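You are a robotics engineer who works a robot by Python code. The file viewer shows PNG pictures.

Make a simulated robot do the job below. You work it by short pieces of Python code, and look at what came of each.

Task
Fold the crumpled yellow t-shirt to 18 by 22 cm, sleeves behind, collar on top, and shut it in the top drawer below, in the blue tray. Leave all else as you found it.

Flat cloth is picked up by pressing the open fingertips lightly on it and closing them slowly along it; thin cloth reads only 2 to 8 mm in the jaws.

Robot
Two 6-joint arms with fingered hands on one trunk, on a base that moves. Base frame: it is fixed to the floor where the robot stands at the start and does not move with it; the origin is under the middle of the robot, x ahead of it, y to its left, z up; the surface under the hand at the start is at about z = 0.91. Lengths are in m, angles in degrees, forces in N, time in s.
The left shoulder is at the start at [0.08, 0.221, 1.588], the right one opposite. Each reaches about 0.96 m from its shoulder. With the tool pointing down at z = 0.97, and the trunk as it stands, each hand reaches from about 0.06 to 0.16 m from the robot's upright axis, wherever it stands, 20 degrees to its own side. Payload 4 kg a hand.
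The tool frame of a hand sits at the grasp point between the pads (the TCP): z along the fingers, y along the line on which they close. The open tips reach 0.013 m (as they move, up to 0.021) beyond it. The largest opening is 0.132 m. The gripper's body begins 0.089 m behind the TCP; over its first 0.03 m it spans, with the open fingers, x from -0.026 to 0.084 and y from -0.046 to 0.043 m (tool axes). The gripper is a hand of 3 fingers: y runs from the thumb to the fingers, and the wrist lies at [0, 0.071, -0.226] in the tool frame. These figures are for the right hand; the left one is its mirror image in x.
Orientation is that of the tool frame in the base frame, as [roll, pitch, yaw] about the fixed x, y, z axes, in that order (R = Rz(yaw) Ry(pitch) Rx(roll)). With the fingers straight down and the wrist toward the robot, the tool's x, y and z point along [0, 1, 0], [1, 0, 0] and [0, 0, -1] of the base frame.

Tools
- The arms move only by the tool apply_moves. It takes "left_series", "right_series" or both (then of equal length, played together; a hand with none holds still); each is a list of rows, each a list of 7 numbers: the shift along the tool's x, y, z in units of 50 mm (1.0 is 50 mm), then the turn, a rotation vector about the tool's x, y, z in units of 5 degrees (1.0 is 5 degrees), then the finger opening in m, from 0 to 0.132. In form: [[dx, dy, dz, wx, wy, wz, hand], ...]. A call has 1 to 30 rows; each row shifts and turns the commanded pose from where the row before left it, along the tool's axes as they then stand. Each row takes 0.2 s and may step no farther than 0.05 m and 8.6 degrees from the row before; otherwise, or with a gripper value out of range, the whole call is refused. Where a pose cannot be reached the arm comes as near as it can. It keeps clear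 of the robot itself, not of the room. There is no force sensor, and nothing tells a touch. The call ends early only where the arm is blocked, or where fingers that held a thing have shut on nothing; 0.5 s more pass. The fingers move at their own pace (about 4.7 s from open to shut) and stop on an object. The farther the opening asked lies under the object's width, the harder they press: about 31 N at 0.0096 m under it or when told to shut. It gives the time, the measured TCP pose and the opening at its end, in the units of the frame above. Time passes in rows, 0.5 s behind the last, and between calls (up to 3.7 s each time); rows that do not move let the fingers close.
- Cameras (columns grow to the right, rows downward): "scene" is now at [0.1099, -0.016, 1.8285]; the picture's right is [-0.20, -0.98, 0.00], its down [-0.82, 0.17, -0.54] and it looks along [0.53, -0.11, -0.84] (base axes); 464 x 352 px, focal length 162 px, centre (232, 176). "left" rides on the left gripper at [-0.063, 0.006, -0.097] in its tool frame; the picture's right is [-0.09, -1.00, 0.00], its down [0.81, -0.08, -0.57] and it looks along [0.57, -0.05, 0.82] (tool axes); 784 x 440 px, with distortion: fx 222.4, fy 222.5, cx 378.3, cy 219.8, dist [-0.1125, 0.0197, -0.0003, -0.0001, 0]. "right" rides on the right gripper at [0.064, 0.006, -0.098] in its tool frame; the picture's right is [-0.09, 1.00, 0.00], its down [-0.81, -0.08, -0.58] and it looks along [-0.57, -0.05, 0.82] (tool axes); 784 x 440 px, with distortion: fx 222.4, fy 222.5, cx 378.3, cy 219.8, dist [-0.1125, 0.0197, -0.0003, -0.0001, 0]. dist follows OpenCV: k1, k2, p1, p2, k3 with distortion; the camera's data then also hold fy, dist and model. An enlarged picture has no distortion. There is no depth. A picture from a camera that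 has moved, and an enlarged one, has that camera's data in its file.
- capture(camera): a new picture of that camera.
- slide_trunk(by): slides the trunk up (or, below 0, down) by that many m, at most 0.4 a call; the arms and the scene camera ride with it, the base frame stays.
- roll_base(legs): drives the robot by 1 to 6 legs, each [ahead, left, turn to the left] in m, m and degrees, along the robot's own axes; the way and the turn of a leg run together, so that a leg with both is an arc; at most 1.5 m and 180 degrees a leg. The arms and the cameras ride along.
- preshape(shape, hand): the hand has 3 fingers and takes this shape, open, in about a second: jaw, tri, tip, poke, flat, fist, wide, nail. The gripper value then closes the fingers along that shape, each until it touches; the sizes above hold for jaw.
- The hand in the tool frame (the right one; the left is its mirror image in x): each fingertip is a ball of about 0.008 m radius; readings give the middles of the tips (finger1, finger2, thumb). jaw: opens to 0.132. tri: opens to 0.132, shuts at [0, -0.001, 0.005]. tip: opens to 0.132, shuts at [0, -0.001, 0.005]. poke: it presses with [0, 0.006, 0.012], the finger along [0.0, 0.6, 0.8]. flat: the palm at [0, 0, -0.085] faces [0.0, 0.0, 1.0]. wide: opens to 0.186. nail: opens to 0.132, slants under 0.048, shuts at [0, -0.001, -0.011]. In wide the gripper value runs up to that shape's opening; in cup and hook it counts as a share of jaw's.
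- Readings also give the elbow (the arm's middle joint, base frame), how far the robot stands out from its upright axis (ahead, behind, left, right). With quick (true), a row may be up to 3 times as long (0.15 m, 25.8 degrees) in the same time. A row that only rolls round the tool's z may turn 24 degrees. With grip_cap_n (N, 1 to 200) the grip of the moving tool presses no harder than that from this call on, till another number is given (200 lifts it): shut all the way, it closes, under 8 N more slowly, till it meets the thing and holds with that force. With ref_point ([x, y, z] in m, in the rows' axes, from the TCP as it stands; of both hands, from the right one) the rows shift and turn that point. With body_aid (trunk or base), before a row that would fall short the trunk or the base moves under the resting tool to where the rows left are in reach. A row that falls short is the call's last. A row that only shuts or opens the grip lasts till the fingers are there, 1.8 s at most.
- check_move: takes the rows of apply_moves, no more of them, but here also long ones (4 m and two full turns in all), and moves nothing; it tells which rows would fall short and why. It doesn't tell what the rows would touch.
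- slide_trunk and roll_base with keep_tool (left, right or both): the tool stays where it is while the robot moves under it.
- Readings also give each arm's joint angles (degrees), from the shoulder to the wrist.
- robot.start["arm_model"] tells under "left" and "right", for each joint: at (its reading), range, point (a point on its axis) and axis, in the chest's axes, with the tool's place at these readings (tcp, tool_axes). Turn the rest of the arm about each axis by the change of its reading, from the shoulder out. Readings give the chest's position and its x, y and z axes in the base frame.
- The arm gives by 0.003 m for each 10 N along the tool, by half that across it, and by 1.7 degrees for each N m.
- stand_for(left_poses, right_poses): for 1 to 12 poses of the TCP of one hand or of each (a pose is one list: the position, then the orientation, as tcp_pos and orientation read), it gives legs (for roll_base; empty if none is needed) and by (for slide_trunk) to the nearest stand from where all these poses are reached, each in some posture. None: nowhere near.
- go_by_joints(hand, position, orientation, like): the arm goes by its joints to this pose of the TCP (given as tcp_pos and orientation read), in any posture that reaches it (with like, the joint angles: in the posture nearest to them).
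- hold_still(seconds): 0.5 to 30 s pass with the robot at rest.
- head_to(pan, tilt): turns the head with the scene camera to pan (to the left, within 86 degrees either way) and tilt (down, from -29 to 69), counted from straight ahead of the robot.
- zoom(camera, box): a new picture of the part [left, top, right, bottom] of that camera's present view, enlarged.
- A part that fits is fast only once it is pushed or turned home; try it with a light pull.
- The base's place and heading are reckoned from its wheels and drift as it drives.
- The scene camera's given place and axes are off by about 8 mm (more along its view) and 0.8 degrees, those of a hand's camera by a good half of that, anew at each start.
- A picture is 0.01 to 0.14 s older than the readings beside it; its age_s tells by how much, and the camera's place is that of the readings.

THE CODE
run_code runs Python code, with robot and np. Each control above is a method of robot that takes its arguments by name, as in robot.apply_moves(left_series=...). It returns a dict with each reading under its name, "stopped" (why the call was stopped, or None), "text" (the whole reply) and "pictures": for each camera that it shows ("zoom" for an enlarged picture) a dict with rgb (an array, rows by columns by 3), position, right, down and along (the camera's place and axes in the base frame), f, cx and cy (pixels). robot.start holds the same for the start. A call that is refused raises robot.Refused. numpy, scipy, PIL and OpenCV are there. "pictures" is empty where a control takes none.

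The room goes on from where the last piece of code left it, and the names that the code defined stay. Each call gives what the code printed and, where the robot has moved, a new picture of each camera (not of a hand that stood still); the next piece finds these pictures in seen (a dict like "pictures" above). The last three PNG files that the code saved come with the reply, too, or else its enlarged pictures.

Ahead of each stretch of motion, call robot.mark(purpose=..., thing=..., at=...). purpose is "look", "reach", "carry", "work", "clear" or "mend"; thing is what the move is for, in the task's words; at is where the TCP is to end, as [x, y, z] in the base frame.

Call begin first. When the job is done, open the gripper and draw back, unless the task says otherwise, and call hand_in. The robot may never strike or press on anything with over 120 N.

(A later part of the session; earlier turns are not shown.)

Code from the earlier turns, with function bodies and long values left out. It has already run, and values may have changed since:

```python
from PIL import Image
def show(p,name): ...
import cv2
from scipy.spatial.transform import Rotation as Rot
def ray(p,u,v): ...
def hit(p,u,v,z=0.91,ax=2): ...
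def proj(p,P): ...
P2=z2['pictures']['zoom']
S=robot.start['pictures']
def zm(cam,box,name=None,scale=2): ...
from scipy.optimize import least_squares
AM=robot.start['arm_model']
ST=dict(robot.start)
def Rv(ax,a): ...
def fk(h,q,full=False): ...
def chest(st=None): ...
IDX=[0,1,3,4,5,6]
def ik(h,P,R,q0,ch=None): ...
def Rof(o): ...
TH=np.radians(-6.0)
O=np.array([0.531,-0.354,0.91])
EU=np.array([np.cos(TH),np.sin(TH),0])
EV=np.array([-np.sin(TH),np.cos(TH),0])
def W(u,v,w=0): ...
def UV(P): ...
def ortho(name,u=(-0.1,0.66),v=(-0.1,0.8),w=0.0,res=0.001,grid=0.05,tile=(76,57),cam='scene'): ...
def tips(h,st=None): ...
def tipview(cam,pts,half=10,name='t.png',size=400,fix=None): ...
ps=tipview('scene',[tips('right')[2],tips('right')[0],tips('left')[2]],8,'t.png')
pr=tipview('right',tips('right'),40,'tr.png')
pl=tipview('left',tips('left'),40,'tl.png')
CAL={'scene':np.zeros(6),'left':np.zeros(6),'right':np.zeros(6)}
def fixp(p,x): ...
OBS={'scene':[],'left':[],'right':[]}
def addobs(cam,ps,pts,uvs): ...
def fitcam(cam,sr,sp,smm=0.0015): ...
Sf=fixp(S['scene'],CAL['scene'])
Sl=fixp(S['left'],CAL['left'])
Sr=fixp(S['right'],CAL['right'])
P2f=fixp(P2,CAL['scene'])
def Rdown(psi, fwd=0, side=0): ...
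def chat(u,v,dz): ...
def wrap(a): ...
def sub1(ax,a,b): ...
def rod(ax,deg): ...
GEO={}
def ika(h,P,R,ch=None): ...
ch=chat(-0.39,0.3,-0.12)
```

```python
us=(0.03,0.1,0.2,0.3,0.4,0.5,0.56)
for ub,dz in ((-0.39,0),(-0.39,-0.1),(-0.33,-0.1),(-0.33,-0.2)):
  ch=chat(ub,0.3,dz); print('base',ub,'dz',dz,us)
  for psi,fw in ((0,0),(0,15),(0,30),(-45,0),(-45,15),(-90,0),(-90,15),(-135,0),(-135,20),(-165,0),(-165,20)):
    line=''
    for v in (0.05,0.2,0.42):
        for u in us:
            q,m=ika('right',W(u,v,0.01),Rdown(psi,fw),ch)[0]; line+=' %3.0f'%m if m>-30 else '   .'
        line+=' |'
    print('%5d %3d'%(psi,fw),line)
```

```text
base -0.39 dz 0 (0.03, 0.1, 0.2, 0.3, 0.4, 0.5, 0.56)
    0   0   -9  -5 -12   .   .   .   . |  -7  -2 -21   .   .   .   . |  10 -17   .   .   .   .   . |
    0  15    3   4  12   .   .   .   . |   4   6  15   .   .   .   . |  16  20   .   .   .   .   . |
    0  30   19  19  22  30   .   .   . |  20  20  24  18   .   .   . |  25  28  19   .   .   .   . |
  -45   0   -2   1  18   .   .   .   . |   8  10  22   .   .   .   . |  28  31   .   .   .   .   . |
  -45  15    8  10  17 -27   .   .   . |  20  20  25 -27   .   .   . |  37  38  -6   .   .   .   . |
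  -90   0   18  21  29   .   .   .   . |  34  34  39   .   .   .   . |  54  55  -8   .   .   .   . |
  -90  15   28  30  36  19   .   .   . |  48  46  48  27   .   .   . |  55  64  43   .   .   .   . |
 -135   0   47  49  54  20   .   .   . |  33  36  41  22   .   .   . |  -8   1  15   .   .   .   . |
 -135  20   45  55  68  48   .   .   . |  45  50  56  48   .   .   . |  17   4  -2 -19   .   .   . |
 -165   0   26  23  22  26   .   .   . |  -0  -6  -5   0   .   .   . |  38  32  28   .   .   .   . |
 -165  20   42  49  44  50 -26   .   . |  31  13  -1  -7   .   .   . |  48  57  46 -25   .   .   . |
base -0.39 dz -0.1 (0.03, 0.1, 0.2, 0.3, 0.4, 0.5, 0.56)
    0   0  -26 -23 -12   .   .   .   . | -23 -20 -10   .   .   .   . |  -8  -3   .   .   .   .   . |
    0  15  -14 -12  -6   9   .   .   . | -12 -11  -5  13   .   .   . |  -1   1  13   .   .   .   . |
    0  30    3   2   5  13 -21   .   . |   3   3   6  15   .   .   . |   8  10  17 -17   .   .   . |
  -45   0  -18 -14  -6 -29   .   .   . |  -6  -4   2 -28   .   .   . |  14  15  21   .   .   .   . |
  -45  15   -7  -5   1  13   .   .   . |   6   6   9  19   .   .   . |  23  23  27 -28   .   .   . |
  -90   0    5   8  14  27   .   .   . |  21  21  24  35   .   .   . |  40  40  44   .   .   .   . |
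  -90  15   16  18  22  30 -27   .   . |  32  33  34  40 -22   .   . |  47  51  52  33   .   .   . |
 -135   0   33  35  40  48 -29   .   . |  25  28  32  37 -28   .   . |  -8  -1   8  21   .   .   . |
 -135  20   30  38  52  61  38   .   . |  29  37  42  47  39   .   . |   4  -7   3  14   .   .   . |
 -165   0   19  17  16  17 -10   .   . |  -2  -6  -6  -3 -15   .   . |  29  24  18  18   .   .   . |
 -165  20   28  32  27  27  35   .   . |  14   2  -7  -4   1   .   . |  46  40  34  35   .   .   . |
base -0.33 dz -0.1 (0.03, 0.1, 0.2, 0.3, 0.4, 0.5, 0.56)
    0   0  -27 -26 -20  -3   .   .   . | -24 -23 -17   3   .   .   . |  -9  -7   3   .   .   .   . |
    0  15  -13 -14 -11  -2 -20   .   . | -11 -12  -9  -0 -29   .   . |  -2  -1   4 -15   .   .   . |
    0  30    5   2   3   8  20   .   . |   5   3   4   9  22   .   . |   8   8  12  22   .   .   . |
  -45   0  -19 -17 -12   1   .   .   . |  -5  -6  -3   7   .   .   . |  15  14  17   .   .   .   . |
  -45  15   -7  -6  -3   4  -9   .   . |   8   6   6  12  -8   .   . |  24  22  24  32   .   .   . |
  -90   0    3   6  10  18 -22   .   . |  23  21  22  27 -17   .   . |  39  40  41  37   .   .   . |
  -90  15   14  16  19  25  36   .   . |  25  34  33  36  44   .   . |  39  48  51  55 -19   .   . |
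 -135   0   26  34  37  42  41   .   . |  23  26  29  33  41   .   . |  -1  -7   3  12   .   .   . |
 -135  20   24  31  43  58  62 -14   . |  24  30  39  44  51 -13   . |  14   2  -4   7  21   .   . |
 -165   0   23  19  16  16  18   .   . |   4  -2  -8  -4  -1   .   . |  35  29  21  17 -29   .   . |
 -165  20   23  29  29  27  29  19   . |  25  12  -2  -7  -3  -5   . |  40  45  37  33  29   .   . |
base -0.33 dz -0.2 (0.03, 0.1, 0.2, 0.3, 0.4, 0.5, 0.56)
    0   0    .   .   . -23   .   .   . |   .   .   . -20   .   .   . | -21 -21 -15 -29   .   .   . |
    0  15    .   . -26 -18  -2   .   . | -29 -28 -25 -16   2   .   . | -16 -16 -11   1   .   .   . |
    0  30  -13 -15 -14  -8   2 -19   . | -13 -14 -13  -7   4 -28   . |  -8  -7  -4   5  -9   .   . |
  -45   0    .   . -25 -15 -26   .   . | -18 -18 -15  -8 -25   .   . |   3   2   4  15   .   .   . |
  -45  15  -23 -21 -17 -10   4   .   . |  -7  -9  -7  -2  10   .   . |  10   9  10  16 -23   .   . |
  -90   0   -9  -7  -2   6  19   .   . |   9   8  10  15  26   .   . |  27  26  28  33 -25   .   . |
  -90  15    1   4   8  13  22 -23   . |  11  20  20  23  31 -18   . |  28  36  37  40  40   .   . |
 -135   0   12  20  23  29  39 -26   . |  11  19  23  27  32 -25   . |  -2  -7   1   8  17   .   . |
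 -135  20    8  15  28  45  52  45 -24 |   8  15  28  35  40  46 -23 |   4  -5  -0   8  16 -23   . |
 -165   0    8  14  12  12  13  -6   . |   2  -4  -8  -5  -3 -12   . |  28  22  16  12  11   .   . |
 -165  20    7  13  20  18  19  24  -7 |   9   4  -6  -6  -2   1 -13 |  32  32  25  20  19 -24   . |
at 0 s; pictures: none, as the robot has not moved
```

```python
from scipy.spatial.transform import Slerp
CMD={}; GR={'left':0.132,'right':0.132}
def sync(hs=('left','right')):
    for h in hs: CMD[h]=(np.array(ST[h+'_tcp_pos']),Rof(ST[h+'_orientation']))
def upd(r):
    ST.update({k:v for k,v in r.items() if k!='pictures'}); return r
def rep(hs=('left','right')):
    print('t',ST['time_s'],'stopped',ST['stopped'])
    for h in hs:
        print(h,'uvw',UV(ST[h+'_tcp_pos']),'err',(np.array(ST[h+'_tcp_pos'])-CMD[h][0])*1000,'ang %.1f'%np.degrees(Rot.from_matrix(Rof(ST[h+'_orientation'])@CMD[h][1].T).magnitude()),'open',ST[h+'_opening'],'q',ST[h+'_joint angles'])
        print('   tips',ST[h+'_fingertips'],'w',tips(h)[:,2]-O[2])
sync()
def seg(A,B,n,ease=False):
    (p0,R0,g0),(p1,R1,g1)=A,B
    sl=Slerp([0,1],Rot.from_matrix([R0,R1])); out=[]
    for i in range(1,n+1):
        s=i/n
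        if ease: s=0.5*s+0.5*(3*s*s-2*s**3)
        out.append((p0+(p1-p0)*s,sl(s).as_matrix(),g0+(g1-g0)*s))
    return out
def nsteps(A,B,step,dang=7.5):
    return max(1,int(np.ceil(max(np.linalg.norm(A[0]-B[0])/step,np.degrees(Rot.from_matrix(A[1].T@B[1]).magnitude())/dang)-1e-6)))
def plan(wps,step=0.04,smooth=0):
    # wps: list of dicts {hand:(P,R,g)|None entries, 'n':..,'step':..}
    hs=[h for h in('left','right') if any(h in w for w in wps)]
    cur={h:(CMD[h][0],CMD[h][1],GR[h]) for h in hs}; path={h:[] for h in hs}
    for w in wps:
        nx={}
        for h in hs:
            t=w.get(h,(None,None,None)); nx[h]=tuple(c if x is None else (np.array(x,float) if i<2 else x) for i,(x,c) in enumerate(zip(t,cur[h])))
        n=max([nsteps(cur[h],nx[h],w.get('step',step),w.get('dang',7.5)) for h in hs]+[w.get('n',1)])
        for h in hs: path[h]+=seg(cur[h],nx[h],n)
        cur=nx
    for _ in range(smooth):
        for h in hs:
            Ps=np.array([CMD[h][0]]+[p[0] for p in path[h]]); Q=Ps.copy(); Q[1:-1]=(Ps[:-2]+2*Ps[1:-1]+Ps[2:])/4
            path[h]=[(Q[i+1],p[1],p[2]) for i,p in enumerate(path[h])]
    return path
def margins(path,ch=None,verbose=True):
    ok=True
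    for h in path:
        sol=[ika(h,P,R,ch)[0 if ST[h+'_joint angles'][5]<0 else 1] for P,R,g in path[h]]
        ms=[s[1] for s in sol]; qs=np.array([s[0] for s in sol]); dq=np.abs(np.diff(qs,axis=0)).max() if len(qs)>1 else 0
        if verbose: print(h,len(ms),'margins',' '.join('%.0f'%m for m in ms),'| max dq %.0f'%dq,'end q',qs[-1].round())
        ok&=min(ms)>0 and dq<60
    return ok
def run(path,**kw):
    n=len(next(iter(path.values()))); i=0; r=None
    while i<n:
        j=min(n,i+30); args={}
        for h in path:
            P0,R0=CMD[h]; rows=[]
            for P,R,g in path[h][i:j]:
                rows.append([*map(float,R0.T@(P-P0)/0.05),*map(float,np.degrees(Rot.from_matrix(R0.T@R).as_rotvec())/5),float(np.clip(g,0,0.132))]); P0,R0=P,R
            args[h+'_series']=rows
        r=upd(robot.apply_moves(**args,**kw))
        for h in path: CMD[h]=path[h][j-1][:2]; GR[h]=path[h][j-1][2]
        if r['stopped']:
            print('STOPPED',r['text']); sync(list(path)); break
        i=j
    return r
def go(wps,step=0.04,smooth=0,force=False,**kw):
    p=plan(wps,step,smooth); ok=margins(p)
    if not ok and not force: print('NOT RUN'); return None
    r=run(p,**kw); rep(list(p)); return r
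# poses wanted after the drive, mapped back to before it
UB,VB=-0.35,0.30
Bn=W(UB,VB); Bn[2]=0; Rz=Rv([0,0,1],np.degrees(TH)-0.1); B0=np.array([0.0006,0.0002,0])
def pre(P,R): return (Rz.T@(P-Bn)+B0,Rz.T@R)
tr=pre(W(0.12,0.12,0.17),Rdown(-115)); tl=pre(W(0.08,0.58,0.22),Rdown(90,10))
print(Bn,tr[0],tl[0])
mid_r=(np.array([0.56,-0.25,1.06]),Rof([180,0,90-40])); mid_l=(np.array([0.46,0.19,1.0]),Rof([180,0,90+30]))
wps=[dict(right=(*mid_r,0.11),left=(*mid_l,0.132)),dict(right=(*tr,0.07),left=(*tl,0.1))]
p=plan(wps,smooth=2); margins(p)
```

```text
[ 0.2143 -0.0191  0.    ] [ 0.4709 -0.179   1.08  ] [0.4301 0.281  1.13  ]
left 16 margins -2 -6 -9 -11 -13 -15 -15 -15 -14 -13 -12 -11 -9 -8 -6 -4 | max dq 6 end q [  23.   -2.    0.  123.   48. -119.   89.]
right 16 margins -5 -10 -13 -15 -16 -16 -15 -12 -9 -5 -1 3 7 12 16 21 | max dq 10 end q [  4.  -1.   0. 113.  37. -94. 120.]
at 0 s; pictures: none, as the robot has not moved
```

```python
mid_r=(np.array([0.57,-0.25,1.05]),Rz.T@Rdown(-45,22)); mid_l=(np.array([0.46,0.2,0.99]),Rz.T@Rdown(40,25))
tl=pre(W(0.08,0.56,0.22),Rdown(85,30))
wps=[dict(right=(*mid_r,0.11),left=(*mid_l,0.132)),dict(right=(*tr,0.07),left=(*tl,0.1))]
p=plan(wps,smooth=2); ok=margins(p)
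if ok:
    robot.mark(purpose='reach',thing='yellow t-shirt',at=[float(x) for x in W(0.12,0.12,0.17)])
    r=run(p); rep()
    pre_pics=r['pictures']
```

```text
left 17 margins 0 0 1 2 4 7 10 9 9 8 8 8 8 9 9 9 10 | max dq 8 end q [  24.  -15.    0.  130.   48. -105.   67.]
right 17 margins -5 -7 -8 -7 -6 -3 0 1 2 4 6 8 11 13 16 18 21 | max dq 11 end q [  4.  -1.   0. 113.  37. -94. 120.]
at 0 s; pictures: none, as the robot has not moved
```

```python
a_r=(np.array([0.615,-0.28,1.005]),Rz.T@Rdown(-2,14)); a_l=(np.array([0.467,0.155,0.9]),Rz.T@Rdown(10,14))
mid_r=(np.array([0.575,-0.25,1.04]),Rz.T@Rdown(-50,24)); mid_l=(np.array([0.46,0.2,0.99]),Rz.T@Rdown(40,25))
wps=[dict(right=(*a_r,0.132),left=(*a_l,0.132)),dict(right=(*mid_r,0.11),left=(*mid_l,0.132)),dict(right=(*tr,0.07),left=(*tl,0.1))]
p=plan(wps,step=0.045,smooth=2); ok=margins(p)
if ok:
    robot.mark(purpose='reach',thing='yellow t-shirt',at=[float(x) for x in W(0.12,0.12,0.17)])
    r=run(p); rep()
    pre_pics=r['pictures']
```

```text
left 20 margins 3 5 7 8 7 7 8 8 9 9 9 9 8 8 8 8 9 9 9 10 | max dq 7 end q [  24.  -15.    0.  130.   48. -105.   67.]
right 20 margins -2 -3 -2 -3 -3 -3 -2 -0 2 5 6 7 8 10 11 13 15 17 19 21 | max dq 11 end q [  4.  -1.   0. 113.  37. -94. 120.]
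at 0 s; pictures: none, as the robot has not moved
```

```python
def fkw(h,q,ch=None):
    c,C=ch or chest(); p,r=fk(h,q); return C@p+c,Rot.from_matrix(C@r).as_matrix()
def jplan(tg,n=None,step=0.045,via=None,dang=8.0):
    # tg: {hand:(P,R,g)}; joint-space blend, optional via poses (quadratic blend)
    dense={}
    for h,(P,R,g) in tg.items():
        b=0 if ST[h+'_joint angles'][5]<0 else 1
        q0=ika(h,*CMD[h])[b][0]; q1=ika(h,P,R)[b][0]
        ss=np.linspace(0,1,201)
        if via and h in via:
            qm=ika(h,*via[h])[b][0]; qc=2*qm-(q0+q1)/2
            qs=[(1-s)**2*q0+2*s*(1-s)*qc+s*s*q1 for s in ss]
        else: qs=[q0+(q1-q0)*s for s in ss]
        pr=[fkw(h,q) for q in qs]
        e0=CMD[h][0]-pr[0][0]; e1=np.array(P)-pr[-1][0]
        r0=Rot.from_matrix(CMD[h][1]@pr[0][1].T).as_rotvec(); r1=Rot.from_matrix(R@pr[-1][1].T).as_rotvec()
        g=GR[h] if g is None else g
        dense[h]=[(p+e0*(1-s)+e1*s,Rot.from_rotvec(r0*(1-s)+r1*s).as_matrix()@r,GR[h]+(g-GR[h])*s) for (p,r),s in zip(pr,ss)]
    cost=np.zeros(200)
    for h,d in dense.items():
        cost=np.maximum(cost,[max(np.linalg.norm(a[0]-b[0])/step,np.degrees(Rot.from_matrix(a[1].T@b[1]).magnitude())/dang) for a,b in zip(d[:-1],d[1:])])
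    cum=np.r_[0,np.cumsum(cost)]; n=max(n or 1,int(np.ceil(cum[-1]*1.03)))
    idx=[min(200,int(np.argmin(np.abs(cum-cum[-1]*k/n)))) for k in range(1,n+1)]; idx[-1]=200
    return {h:[d[i] for i in idx] for h,d in dense.items()}
def showpath(p,every=2):
    for h in p: print(h,' '.join('(%.2f %.2f %.2f)'%tuple(UV(x[0])) for x in p[h][::every]))
p=jplan(dict(right=(*tr,0.07),left=(*tl,0.1))); ok=margins(p); showpath(p)
for h in p: print(h,[UV(P+R@np.array([0,0.082,0.013])).round(2).tolist() for P,R,g in p[h][:8]])
```

```text
right 16 margins 3 4 5 6 7 8 10 11 12 13 15 16 17 18 20 21 | max dq 8 end q [  4.  -1.   0. 113.  37. -94. 120.]
left 16 margins 2 3 3 4 4 5 5 6 6 7 7 8 8 9 9 10 | max dq 5 end q [  24.  -15.    0.  130.   48. -105.   67.]
right (0.09 0.08 0.08) (0.10 0.08 0.08) (0.09 0.08 0.08) (0.08 0.08 0.08) (0.06 0.09 0.09) (0.03 0.10 0.11) (-0.01 0.13 0.13) (-0.05 0.15 0.15)
left (-0.11 0.50 -0.02) (-0.10 0.52 -0.00) (-0.10 0.54 0.02) (-0.10 0.56 0.05) (-0.11 0.57 0.08) (-0.12 0.59 0.11) (-0.13 0.60 0.15) (-0.15 0.60 0.20)
right [[0.17, 0.08, 0.07], [0.18, 0.07, 0.08], [0.18, 0.06, 0.08], [0.17, 0.05, 0.08], [0.17, 0.04, 0.09], [0.15, 0.03, 0.09], [0.14, 0.03, 0.1], [0.12, 0.02, 0.1]]
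left [[-0.03, 0.52, -0.03], [-0.02, 0.53, -0.02], [-0.02, 0.55, -0.01], [-0.02, 0.57, 0.01], [-0.03, 0.58, 0.02], [-0.03, 0.6, 0.03], [-0.04, 0.61, 0.05], [-0.05, 0.63, 0.07]]
at 0 s; pictures: none, as the robot has not moved
```

```python
m=p['left'][8]
p=jplan(dict(right=(*tr,0.07),left=(*tl,0.1)),via={'left':(m[0]-0.03*EU+[0,0,0.0],Rv([0,1,0],-5)@m[1])}); ok=margins(p); showpath(p)
print([UV(P+R@np.array([0,0.082,0.013])).round(3).tolist() for P,R,g in p['left'][:8]])
if ok:
    robot.mark(purpose='reach',thing='yellow t-shirt',at=[float(x) for x in W(0.12,0.12,0.17)])
    r=run(p); rep()
    pre_pics=r['pictures']
```

```text
right 16 margins 3 4 5 6 7 8 10 11 12 13 15 16 17 18 20 21 | max dq 8 end q [  4.  -1.   0. 113.  37. -94. 120.]
left 16 margins 3 4 6 7 8 8 9 10 10 11 11 11 11 11 10 10 | max dq 7 end q [  24.  -15.    0.  130.   48. -105.   67.]
right (0.09 0.08 0.08) (0.10 0.08 0.08) (0.09 0.08 0.08) (0.08 0.08 0.08) (0.06 0.09 0.09) (0.03 0.10 0.11) (-0.01 0.13 0.13) (-0.05 0.15 0.15)
left (-0.11 0.50 -0.02) (-0.12 0.53 -0.01) (-0.12 0.55 0.02) (-0.13 0.56 0.05) (-0.14 0.58 0.09) (-0.15 0.59 0.13) (-0.16 0.60 0.17) (-0.16 0.60 0.20)
[[-0.034, 0.522, -0.031], [-0.037, 0.542, -0.02], [-0.042, 0.561, -0.006], [-0.049, 0.579, 0.009], [-0.057, 0.596, 0.026], [-0.066, 0.611, 0.044], [-0.076, 0.626, 0.064], [-0.086, 0.638, 0.082]]
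t 4.5 stopped None
left uvw [-0.1651  0.6017  0.2204] err [-0.4456  0.7499  0.4   ] ang 0.1 open 0.1021 q [24.8, -14.8, 0.0, 130.5, 48.6, -105.6, 67.5]
   tips [[-0.0125, 0.0577, 0.0051], [0.0125, 0.0591, 0.0053], [-0.0005, -0.0588, 0.0035]] w [0.2246 0.2121 0.2151]
right uvw [-0.0802  0.168   0.171 ] err [-2.1134  0.4794  1.    ] ang 0.2 open 0.0694 q [3.5, -1.5, 0.0, 114.0, 36.8, -94.3, 120.5]
   tips [[0.0115, 0.0427, 0.0053], [-0.0117, 0.0433, 0.0056], [0.0002, -0.045, 0.0042]] w [0.1658 0.1655 0.1667]
at 4 s; pictures: scene, right, left
```

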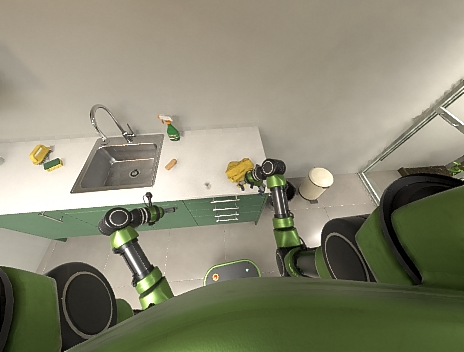

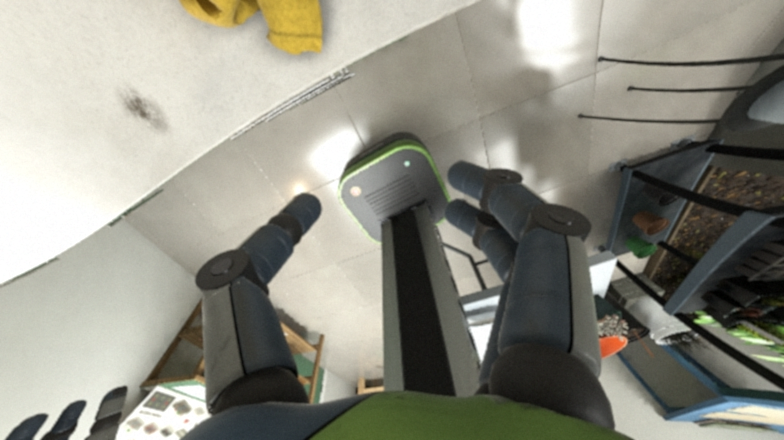

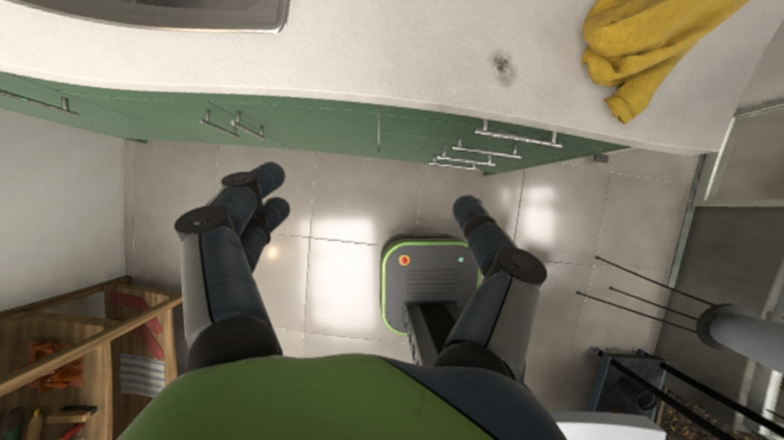

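```python
def zf(cam,box,name=None,scale=1):
    p=zm(cam,box,name,scale); return fixp(p,CAL[cam])
zl=zf('left',[450,20,660,175],'a.png',1.5); zr=zf('right',[100,0,380,160],'b.png',1.5); zs=zf('scene',[196,170,262,222],'c.png',2.5)
```

```text
at 4 s; pictures: a.png, b.png, c.png
```

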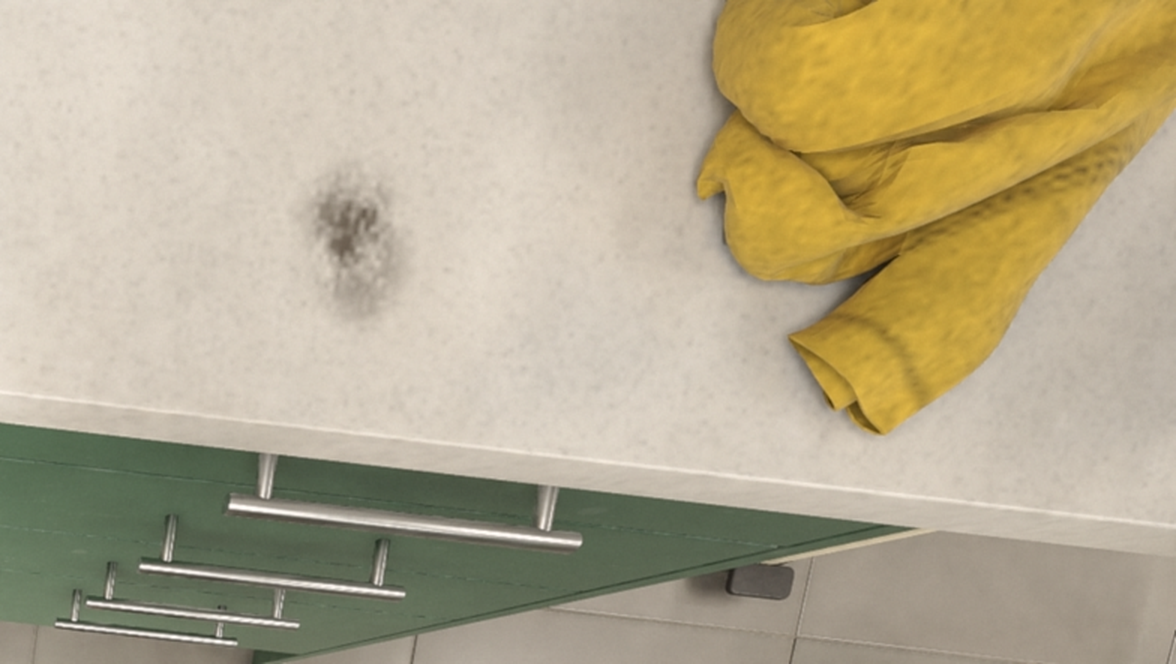

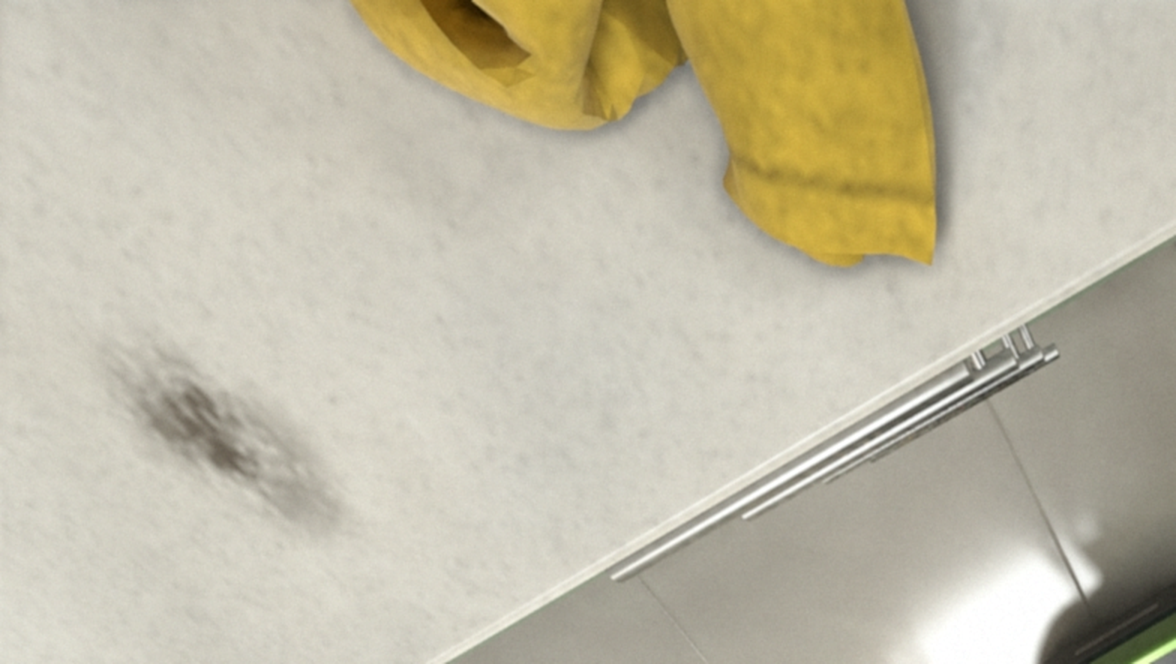

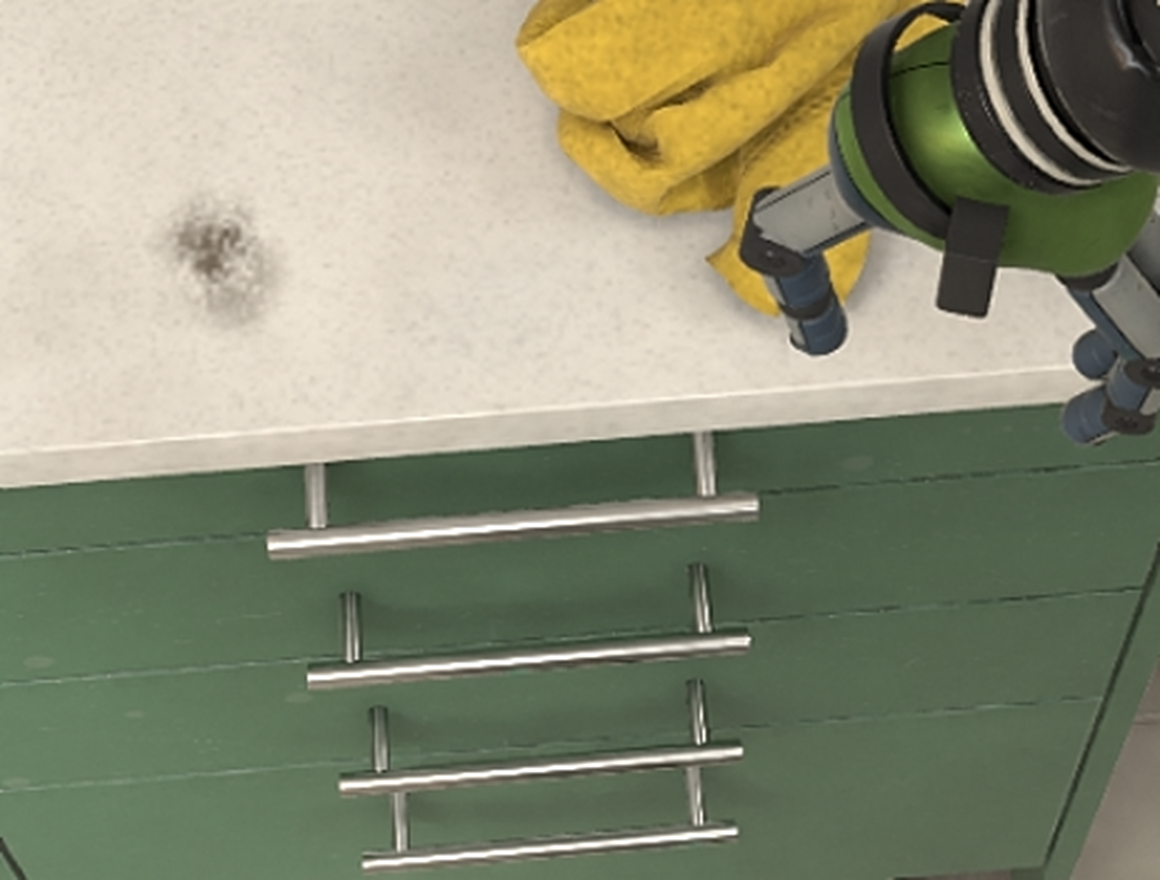

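```python
def tri(*obs):
    A=np.zeros((3,3)); b=np.zeros(3); rs=[]
    for p,u,v in obs:
        o,d=ray(p,u,v); M=np.eye(3)-np.outer(d,d); A+=M; b+=M@o; rs.append((o,M))
    X=np.linalg.solve(A,b); return X,[round(float(np.linalg.norm(M@(X-o))*1000),1) for o,M in rs]
def L(u,v): return (zl,u/1.5,v/1.5)
def Rr(u,v): return (zr,u/1.5,v/1.5)
def Sc(u,v): return (zs,u/2.5,v/2.5)
feats=dict(stain=[L(343,246),Rr(226,458),Sc(209,267)],cuffL=[L(790,336),Rr(724,182),Sc(707,259)],cuffR=[L(884,434),Rr(932,265)],
 h1L=[L(228,503),Rr(614,577),Sc(268,546)],h1R=[L(582,541),Rr(968,372),Sc(759,505)],h2L=[L(140,566),Rr(744,517),Sc(307,679)],h4L=[L(55,625),Sc(362,864)],h4R=[L(237,642),Sc(738,830)])
for k,o in feats.items():
    X,e=tri(*o); print(k,UV(X),e, UV(tri(*o[:2])[0]))
for zz in (0.91,0.90):
  print([UV(hit(*o,zz)).round(3) for o in (L(0,393),L(1176,522),Rr(430,660),Rr(1176,228),Sc(0,455),Sc(1070,366))])
ps=tipview('scene',list(tips('right'))+list(tips('left')),8,'t.png',size=250,fix=lambda p:fixp(p,CAL['scene']))
```

```text
stain [0.0713 0.4241 0.0013] [1.2, 1.0, 1.8] [0.0709 0.4254 0.0011]
cuffL [0.0556 0.2311 0.0035] [0.6, 0.8, 1.0] [0.0555 0.2319 0.0036]
cuffR [0.0174 0.1898 0.0095] [0.8, 0.8] [0.0174 0.1898 0.0095]
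h1L [-0.0017  0.4145 -0.1016] [1.0, 1.2, 1.2] [-0.0021  0.4151 -0.102 ]
h1R [-0.0018  0.2143 -0.0998] [1.9, 1.1, 0.9] [-0.0015  0.2147 -0.0992]
h2L [-0.0022  0.4143 -0.2466] [0.2, 0.2, 0.3] [-0.0023  0.4144 -0.2468]
h4L [-0.0032  0.4145 -0.5141] [0.0, 0.0] [-0.0032  0.4145 -0.5141]
h4R [-0.0001  0.2128 -0.5188] [2.1, 2.1] [-0.0001  0.2128 -0.5188]
[array([-0.003,  0.561,  0.   ]), array([0.002, 0.041, 0.   ]), array([-0.002,  0.427,  0.   ]), array([-0.003,  0.125,  0.   ]), array([-0.   ,  0.501, -0.   ]), array([-0.002,  0.098, -0.   ])]
[array([ 0.001,  0.56 , -0.01 ]), array([ 0.006,  0.025, -0.01 ]), array([-0.001,  0.438, -0.01 ]), array([-0.003,  0.124, -0.01 ]), array([ 0.005,  0.503, -0.01 ]), array([ 0.003,  0.096, -0.01 ])]
at 4 s; pictures: t.png
```

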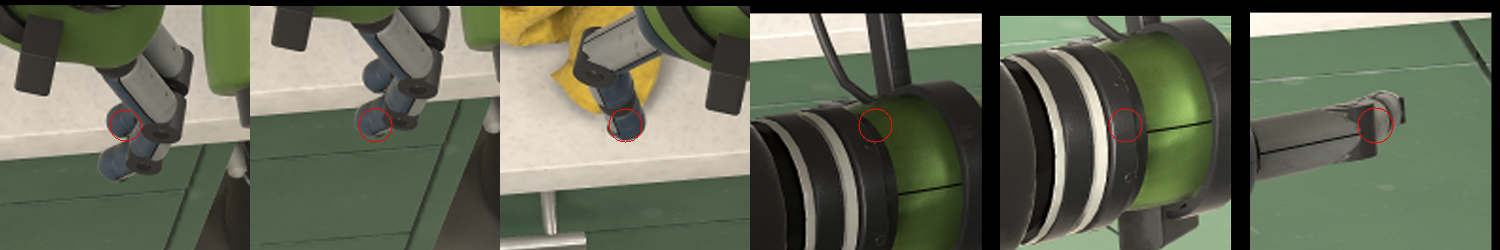

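```python
REF=dict(stain=np.array([0.0713,0.4241,0.001]),h1L=np.array([-0.0017,0.4145,-0.101]),h1R=np.array([-0.0018,0.2143,-0.101]))
ref_ortho_pic=zs
r=upd(robot.roll_base(legs=[[0.214,-0.012,-6.1]])); sync(); rep(); print(r['text'])
```

```text
t 7.1 stopped None
left uvw [0.0728 0.5558 0.2208] err [0. 0. 0.] ang 0.0 open 0.1021 q [24.8, -14.8, 0.0, 130.6, 48.6, -105.6, 67.4]
   tips [[-0.0125, 0.0577, 0.0051], [0.0125, 0.0591, 0.0053], [-0.0005, -0.0588, 0.0035]] w [0.225  0.2125 0.2155]
right uvw [0.1101 0.1156 0.1716] err [0. 0. 0.] ang 0.0 open 0.0696 q [3.5, -1.7, 0.0, 114.2, 36.8, -94.4, 120.5]
   tips [[0.0115, 0.0427, 0.0053], [-0.0117, 0.0433, 0.0056], [0.0002, -0.045, 0.0042]] w [0.1663 0.166  0.1674]
time_s: 7.1
left_tcp_pos: [0.6615, 0.1911, 1.1308]
left_orientation: [177.2, 29.8, 168.1]
left_opening: 0.1021
left_shape: jaw
left_fingertips: [[-0.0125, 0.0577, 0.0051], [0.0125, 0.0591, 0.0053], [-0.0005, -0.0588, 0.0035]]
left_joint angles: [24.8, -14.8, 0.0, 130.6, 48.6, -105.6, 67.4]
left_elbow: [0.254, 0.169, 1.215]
right_tcp_pos: [0.6526, -0.2505, 1.0816]
right_orientation: [-180.0, 0.1, -31.2]
right_opening: 0.0696
right_shape: jaw
right_fingertips: [[0.0115, 0.0427, 0.0053], [-0.0117, 0.0433, 0.0056], [0.0002, -0.045, 0.0042]]
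right_joint angles: [3.5, -1.7, 0.0, 114.2, 36.8, -94.4, 120.5]
right_elbow: [0.29, -0.256, 1.212]
trunk travel left (down, up): [-0.84, 0.0]
robot x, y, heading: [0.2073, -0.0231, -6.2]
stands out: [0.55, 0.29, 0.39, 0.3]
chest position: [0.2082, -0.0229, 1.5874]
chest axes: [[0.9942, -0.1076, -0.0005], [0.1076, 0.9942, -0.0001], [0.0005, 0.0001, 1.0]]
head pan, tilt: [-11.7, 57.0]
at 7 s; pictures: scene, right, left
```

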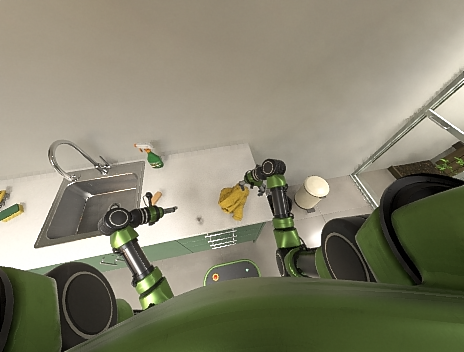

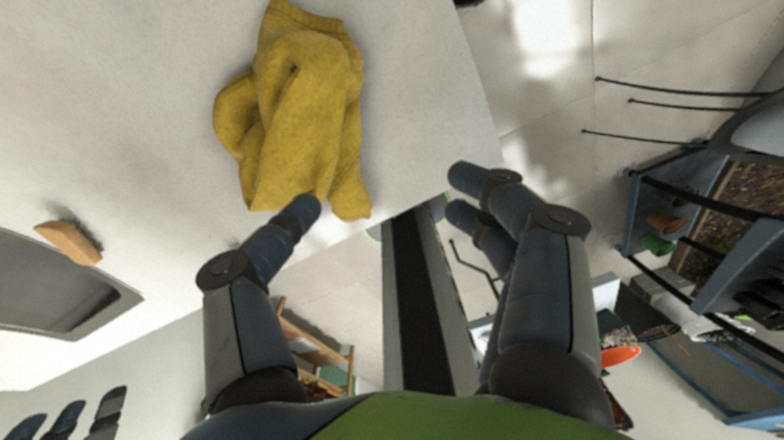

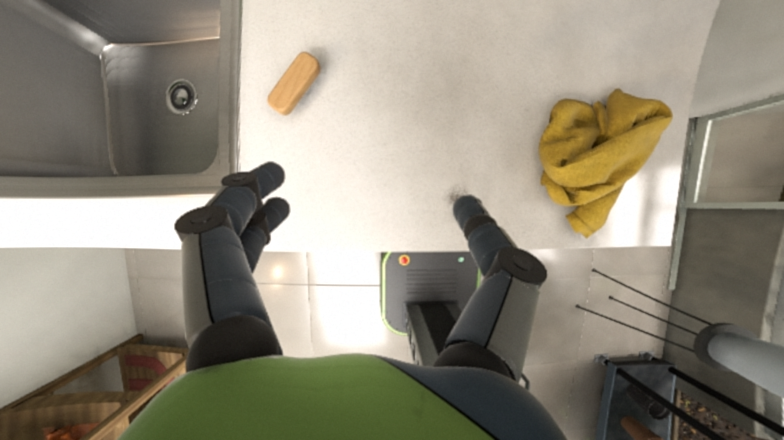

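```python
zr=zf('right',[190,0,410,230],'b.png',1.8); zl=zf('left',[520,75,690,245],'a.png',1.8); zs=zf('scene',[190,175,262,250],'c.png',2.5)
```

```text
at 7 s; pictures: b.png, a.png, c.png
```

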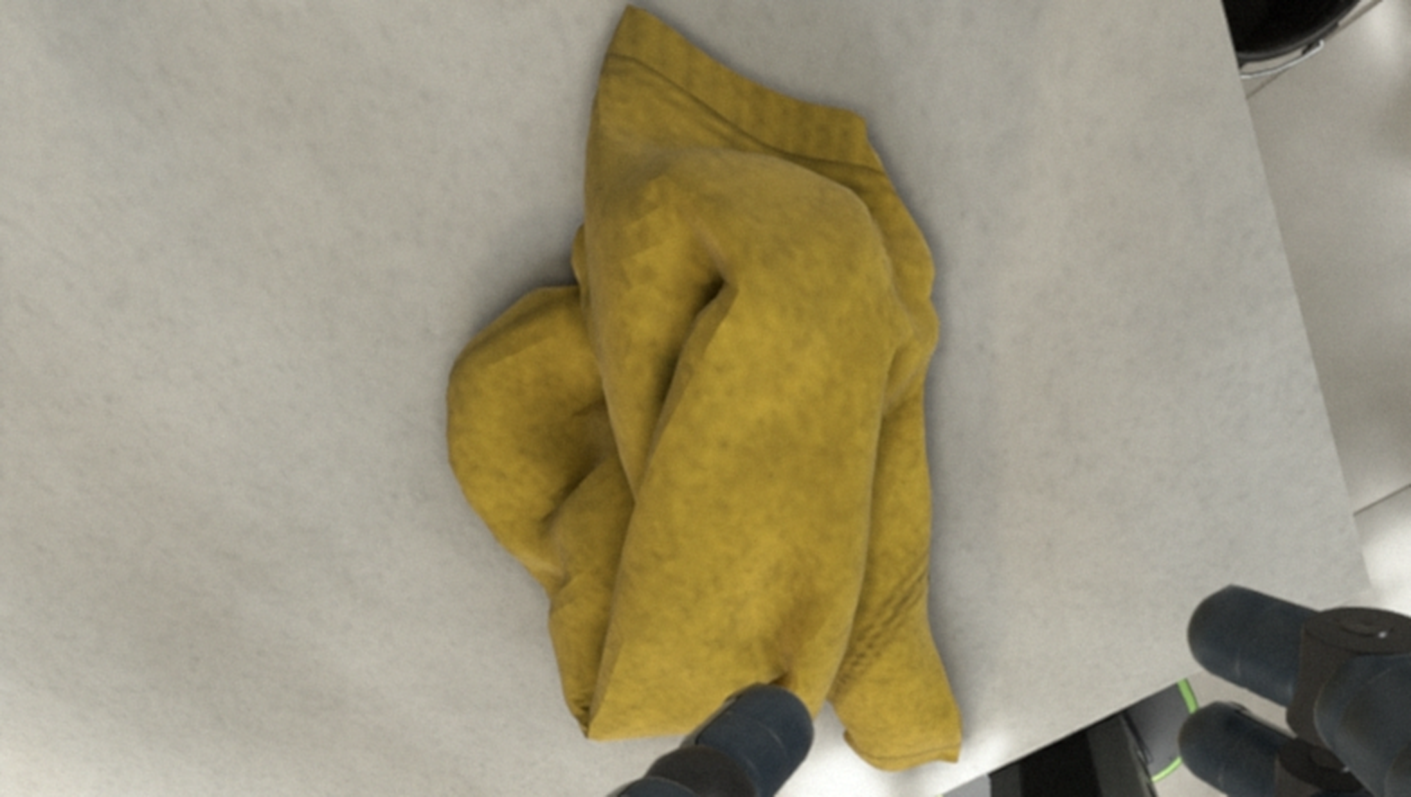

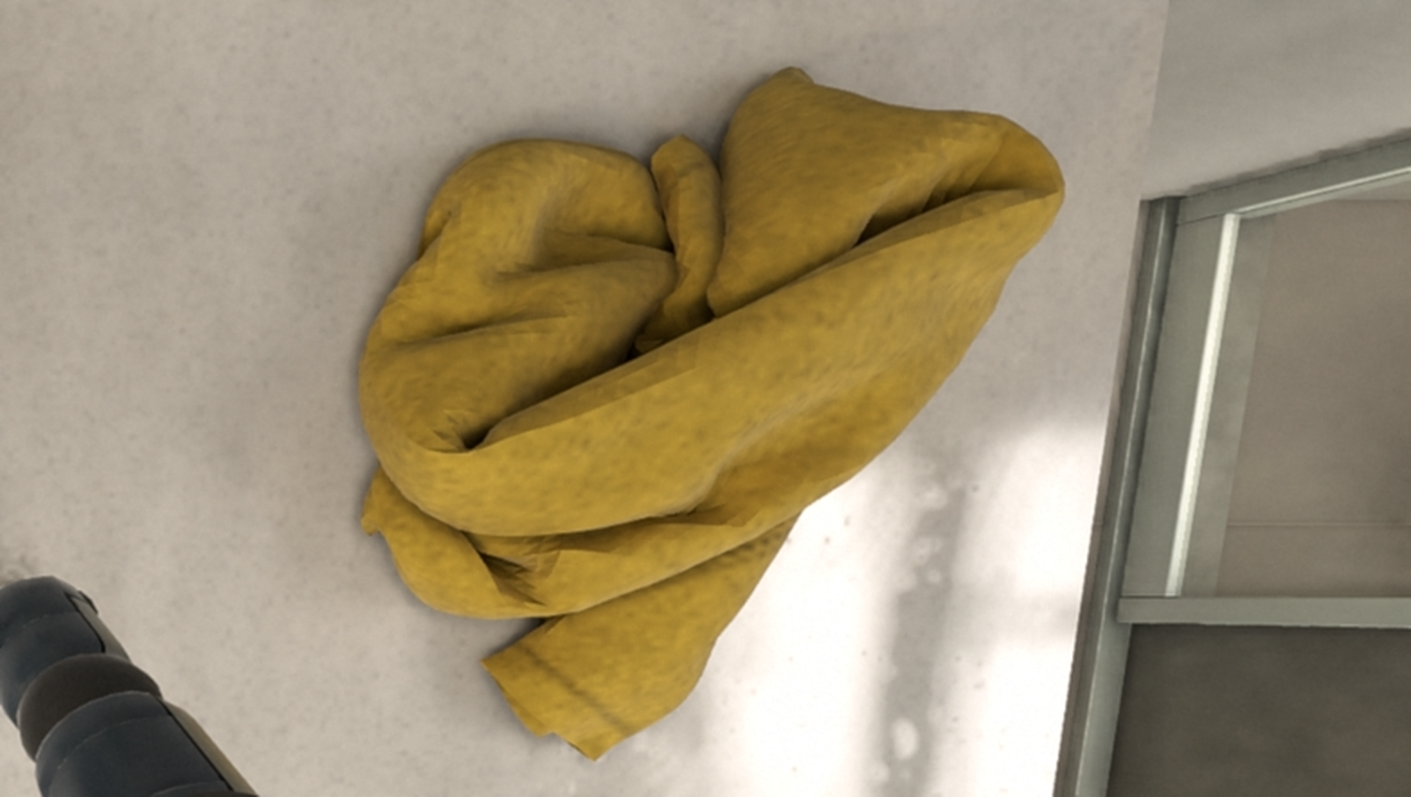

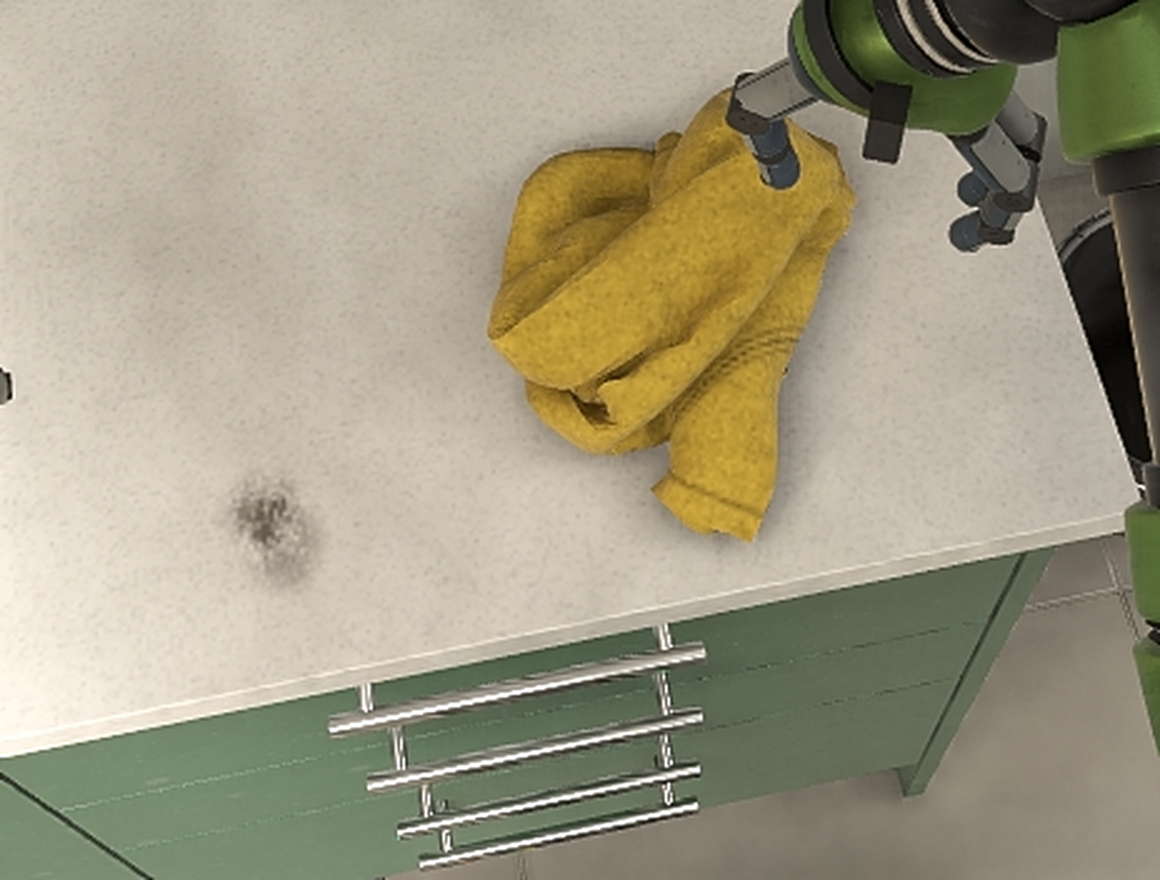

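```python
def L(u,v): return (zl,u/1.8,v/1.8)
def Rr(u,v): return (zr,u/1.8,v/1.8)
print('stain',UV(hit(*Sc(263,531),0.911)),REF['stain'])
print('h1',UV(hit(*Sc(329,726),0.809)),UV(hit(*Sc(705,651),0.809)),REF['h1L'],REF['h1R'])
print('edge',UV(hit(*Sc(0,735),0.911)),UV(hit(*Sc(1120,513),0.911)),UV(hit(*Sc(1035,200),0.911)))
feats=dict(collarA=[Rr(630,5),L(795,68)],collarB=[Rr(865,118),Sc(836,148)],cuffR=[Rr(957,760),L(597,759),Sc(753,541)],cuffL=[Rr(845,735),L(482,663),Sc(652,489)],
 seamtop=[Rr(928,572),Sc(800,338)],lefttip=[Rr(588,738),Sc(491,337),L(470,450)],narrow=[Rr(580,228),L(682,137),Sc(672,134)],peak=[Rr(665,178),L(1000,130)],crease=[Rr(735,288),L(1050,190)],bump=[Rr(932,260),Sc(855,200)])
for k,o in feats.items():
    X,e=tri(*o); print(k,UV(X),e)
for uv in [(600,75),(587,150),(585,215),(885,172),(935,330),(925,420),(930,500)]: print(uv,UV(hit(*Rr(*uv),0.92)))
def orthop(p,name,u,v,w=0.005,res=0.0005,grid=0.05):
    us=np.arange(u[1],u[0],-res); vs=np.arange(v[1],v[0],-res); VV,UU=np.meshgrid(vs,us)
    PP=O+UU[...,None]*EU+VV[...,None]*EV+np.array([0,0,w])
    px=proj(p,PP.reshape(-1,3)).reshape(*UU.shape,2).astype(np.float32)
    out=cv2.remap(p['rgb'],px[...,0],px[...,1],cv2.INTER_CUBIC); ov=out.copy()
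    for g in np.arange(np.ceil(u[0]/grid)*grid,u[1],grid):
        r=int(round((u[1]-g)/res)); cv2.line(ov,(0,r),(out.shape[1],r),(0,0,255),1); cv2.putText(out,'%.2f'%g,(2,r-2),0,0.45,(200,0,0),1)
    for g in np.arange(np.ceil(v[0]/grid)*grid,v[1],grid):
        c=int(round((v[1]-g)/res)); cv2.line(ov,(c,0),(c,out.shape[0]),(0,0,255),1); cv2.putText(out,'%.2f'%g,(c+2,12),0,0.45,(200,0,0),1)
    out=cv2.addWeighted(out,0.75,ov,0.25,0)
    if name: Image.fromarray(out).save(name)
    return out
Image.fromarray(np.hstack([orthop(q,None,(-0.01,0.33),(0.03,0.33),0.012,0.0006) for q in (zl,zs,zr)])).save('o.png')
```

```text
stain [0.0714 0.4246 0.001 ] [0.0713 0.4241 0.001 ]
h1 [-0.0023  0.4155 -0.101 ] [-0.0041  0.216  -0.101 ] [-0.0017  0.4145 -0.101 ] [-0.0018  0.2143 -0.101 ]
edge [-0.0007  0.5541  0.001 ] [-0.0048  0.0074  0.001 ] [ 0.1696 -0.004   0.001 ]
collarA [0.2727 0.1355 0.004 ] [0.3, 0.3]
collarB [0.2221 0.0934 0.0015] [0.7, 0.7]
cuffR [0.0142 0.1893 0.0105] [0.8, 0.7, 1.0]
cuffL [0.0512 0.2317 0.0038] [1.4, 0.7, 1.5]
seamtop [0.1045 0.1448 0.0323] [0.3, 0.3]
lefttip [0.1242 0.2941 0.0569] [3.2, 3.7, 1.6]
narrow [0.2445 0.1829 0.0115] [0.5, 0.4, 0.8]
peak [0.2237 0.1388 0.0621] [1.5, 1.5]
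crease [0.1992 0.1369 0.0726] [0.5, 0.5]
bump [0.1826 0.0941 0.0146] [0.6, 0.6]
(600, 75) [0.265  0.1519 0.01  ]
(587, 150) [0.2562 0.1677 0.01  ]
(585, 215) [0.2463 0.1801 0.01  ]
(885, 172) [0.2074 0.0945 0.01  ]
(935, 330) [0.1665 0.103  0.01  ]
(925, 420) [0.1457 0.1207 0.01  ]
(930, 500) [0.1218 0.1341 0.01  ]
at 7 s; pictures: o.png
```

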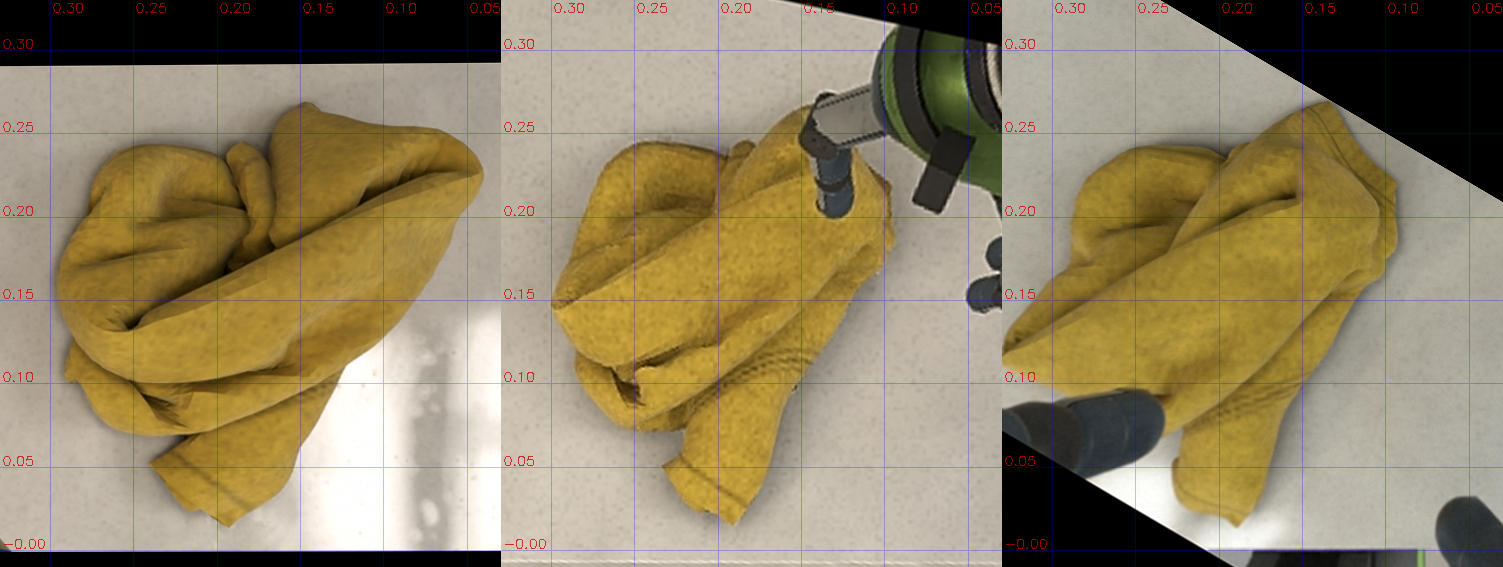

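```python
def enh(p,name,scale=1.6,clip=3.0):
    im=p['rgb']; lab=cv2.cvtColor(im,cv2.COLOR_RGB2LAB); lab[...,0]=cv2.createCLAHE(clip,(4,4)).apply(lab[...,0])
    im=cv2.cvtColor(lab,cv2.COLOR_LAB2RGB); Image.fromarray(cv2.resize(im,None,fx=scale,fy=scale,interpolation=cv2.INTER_CUBIC)).save(name)
enh(zf('right',[250,0,385,80]),'a.png'); enh(zf('right',[300,70,400,225]),'b.png'); enh(zf('left',[560,80,680,150]),'c.png')
```

```text
at 7 s; pictures: a.png, b.png, c.png
```

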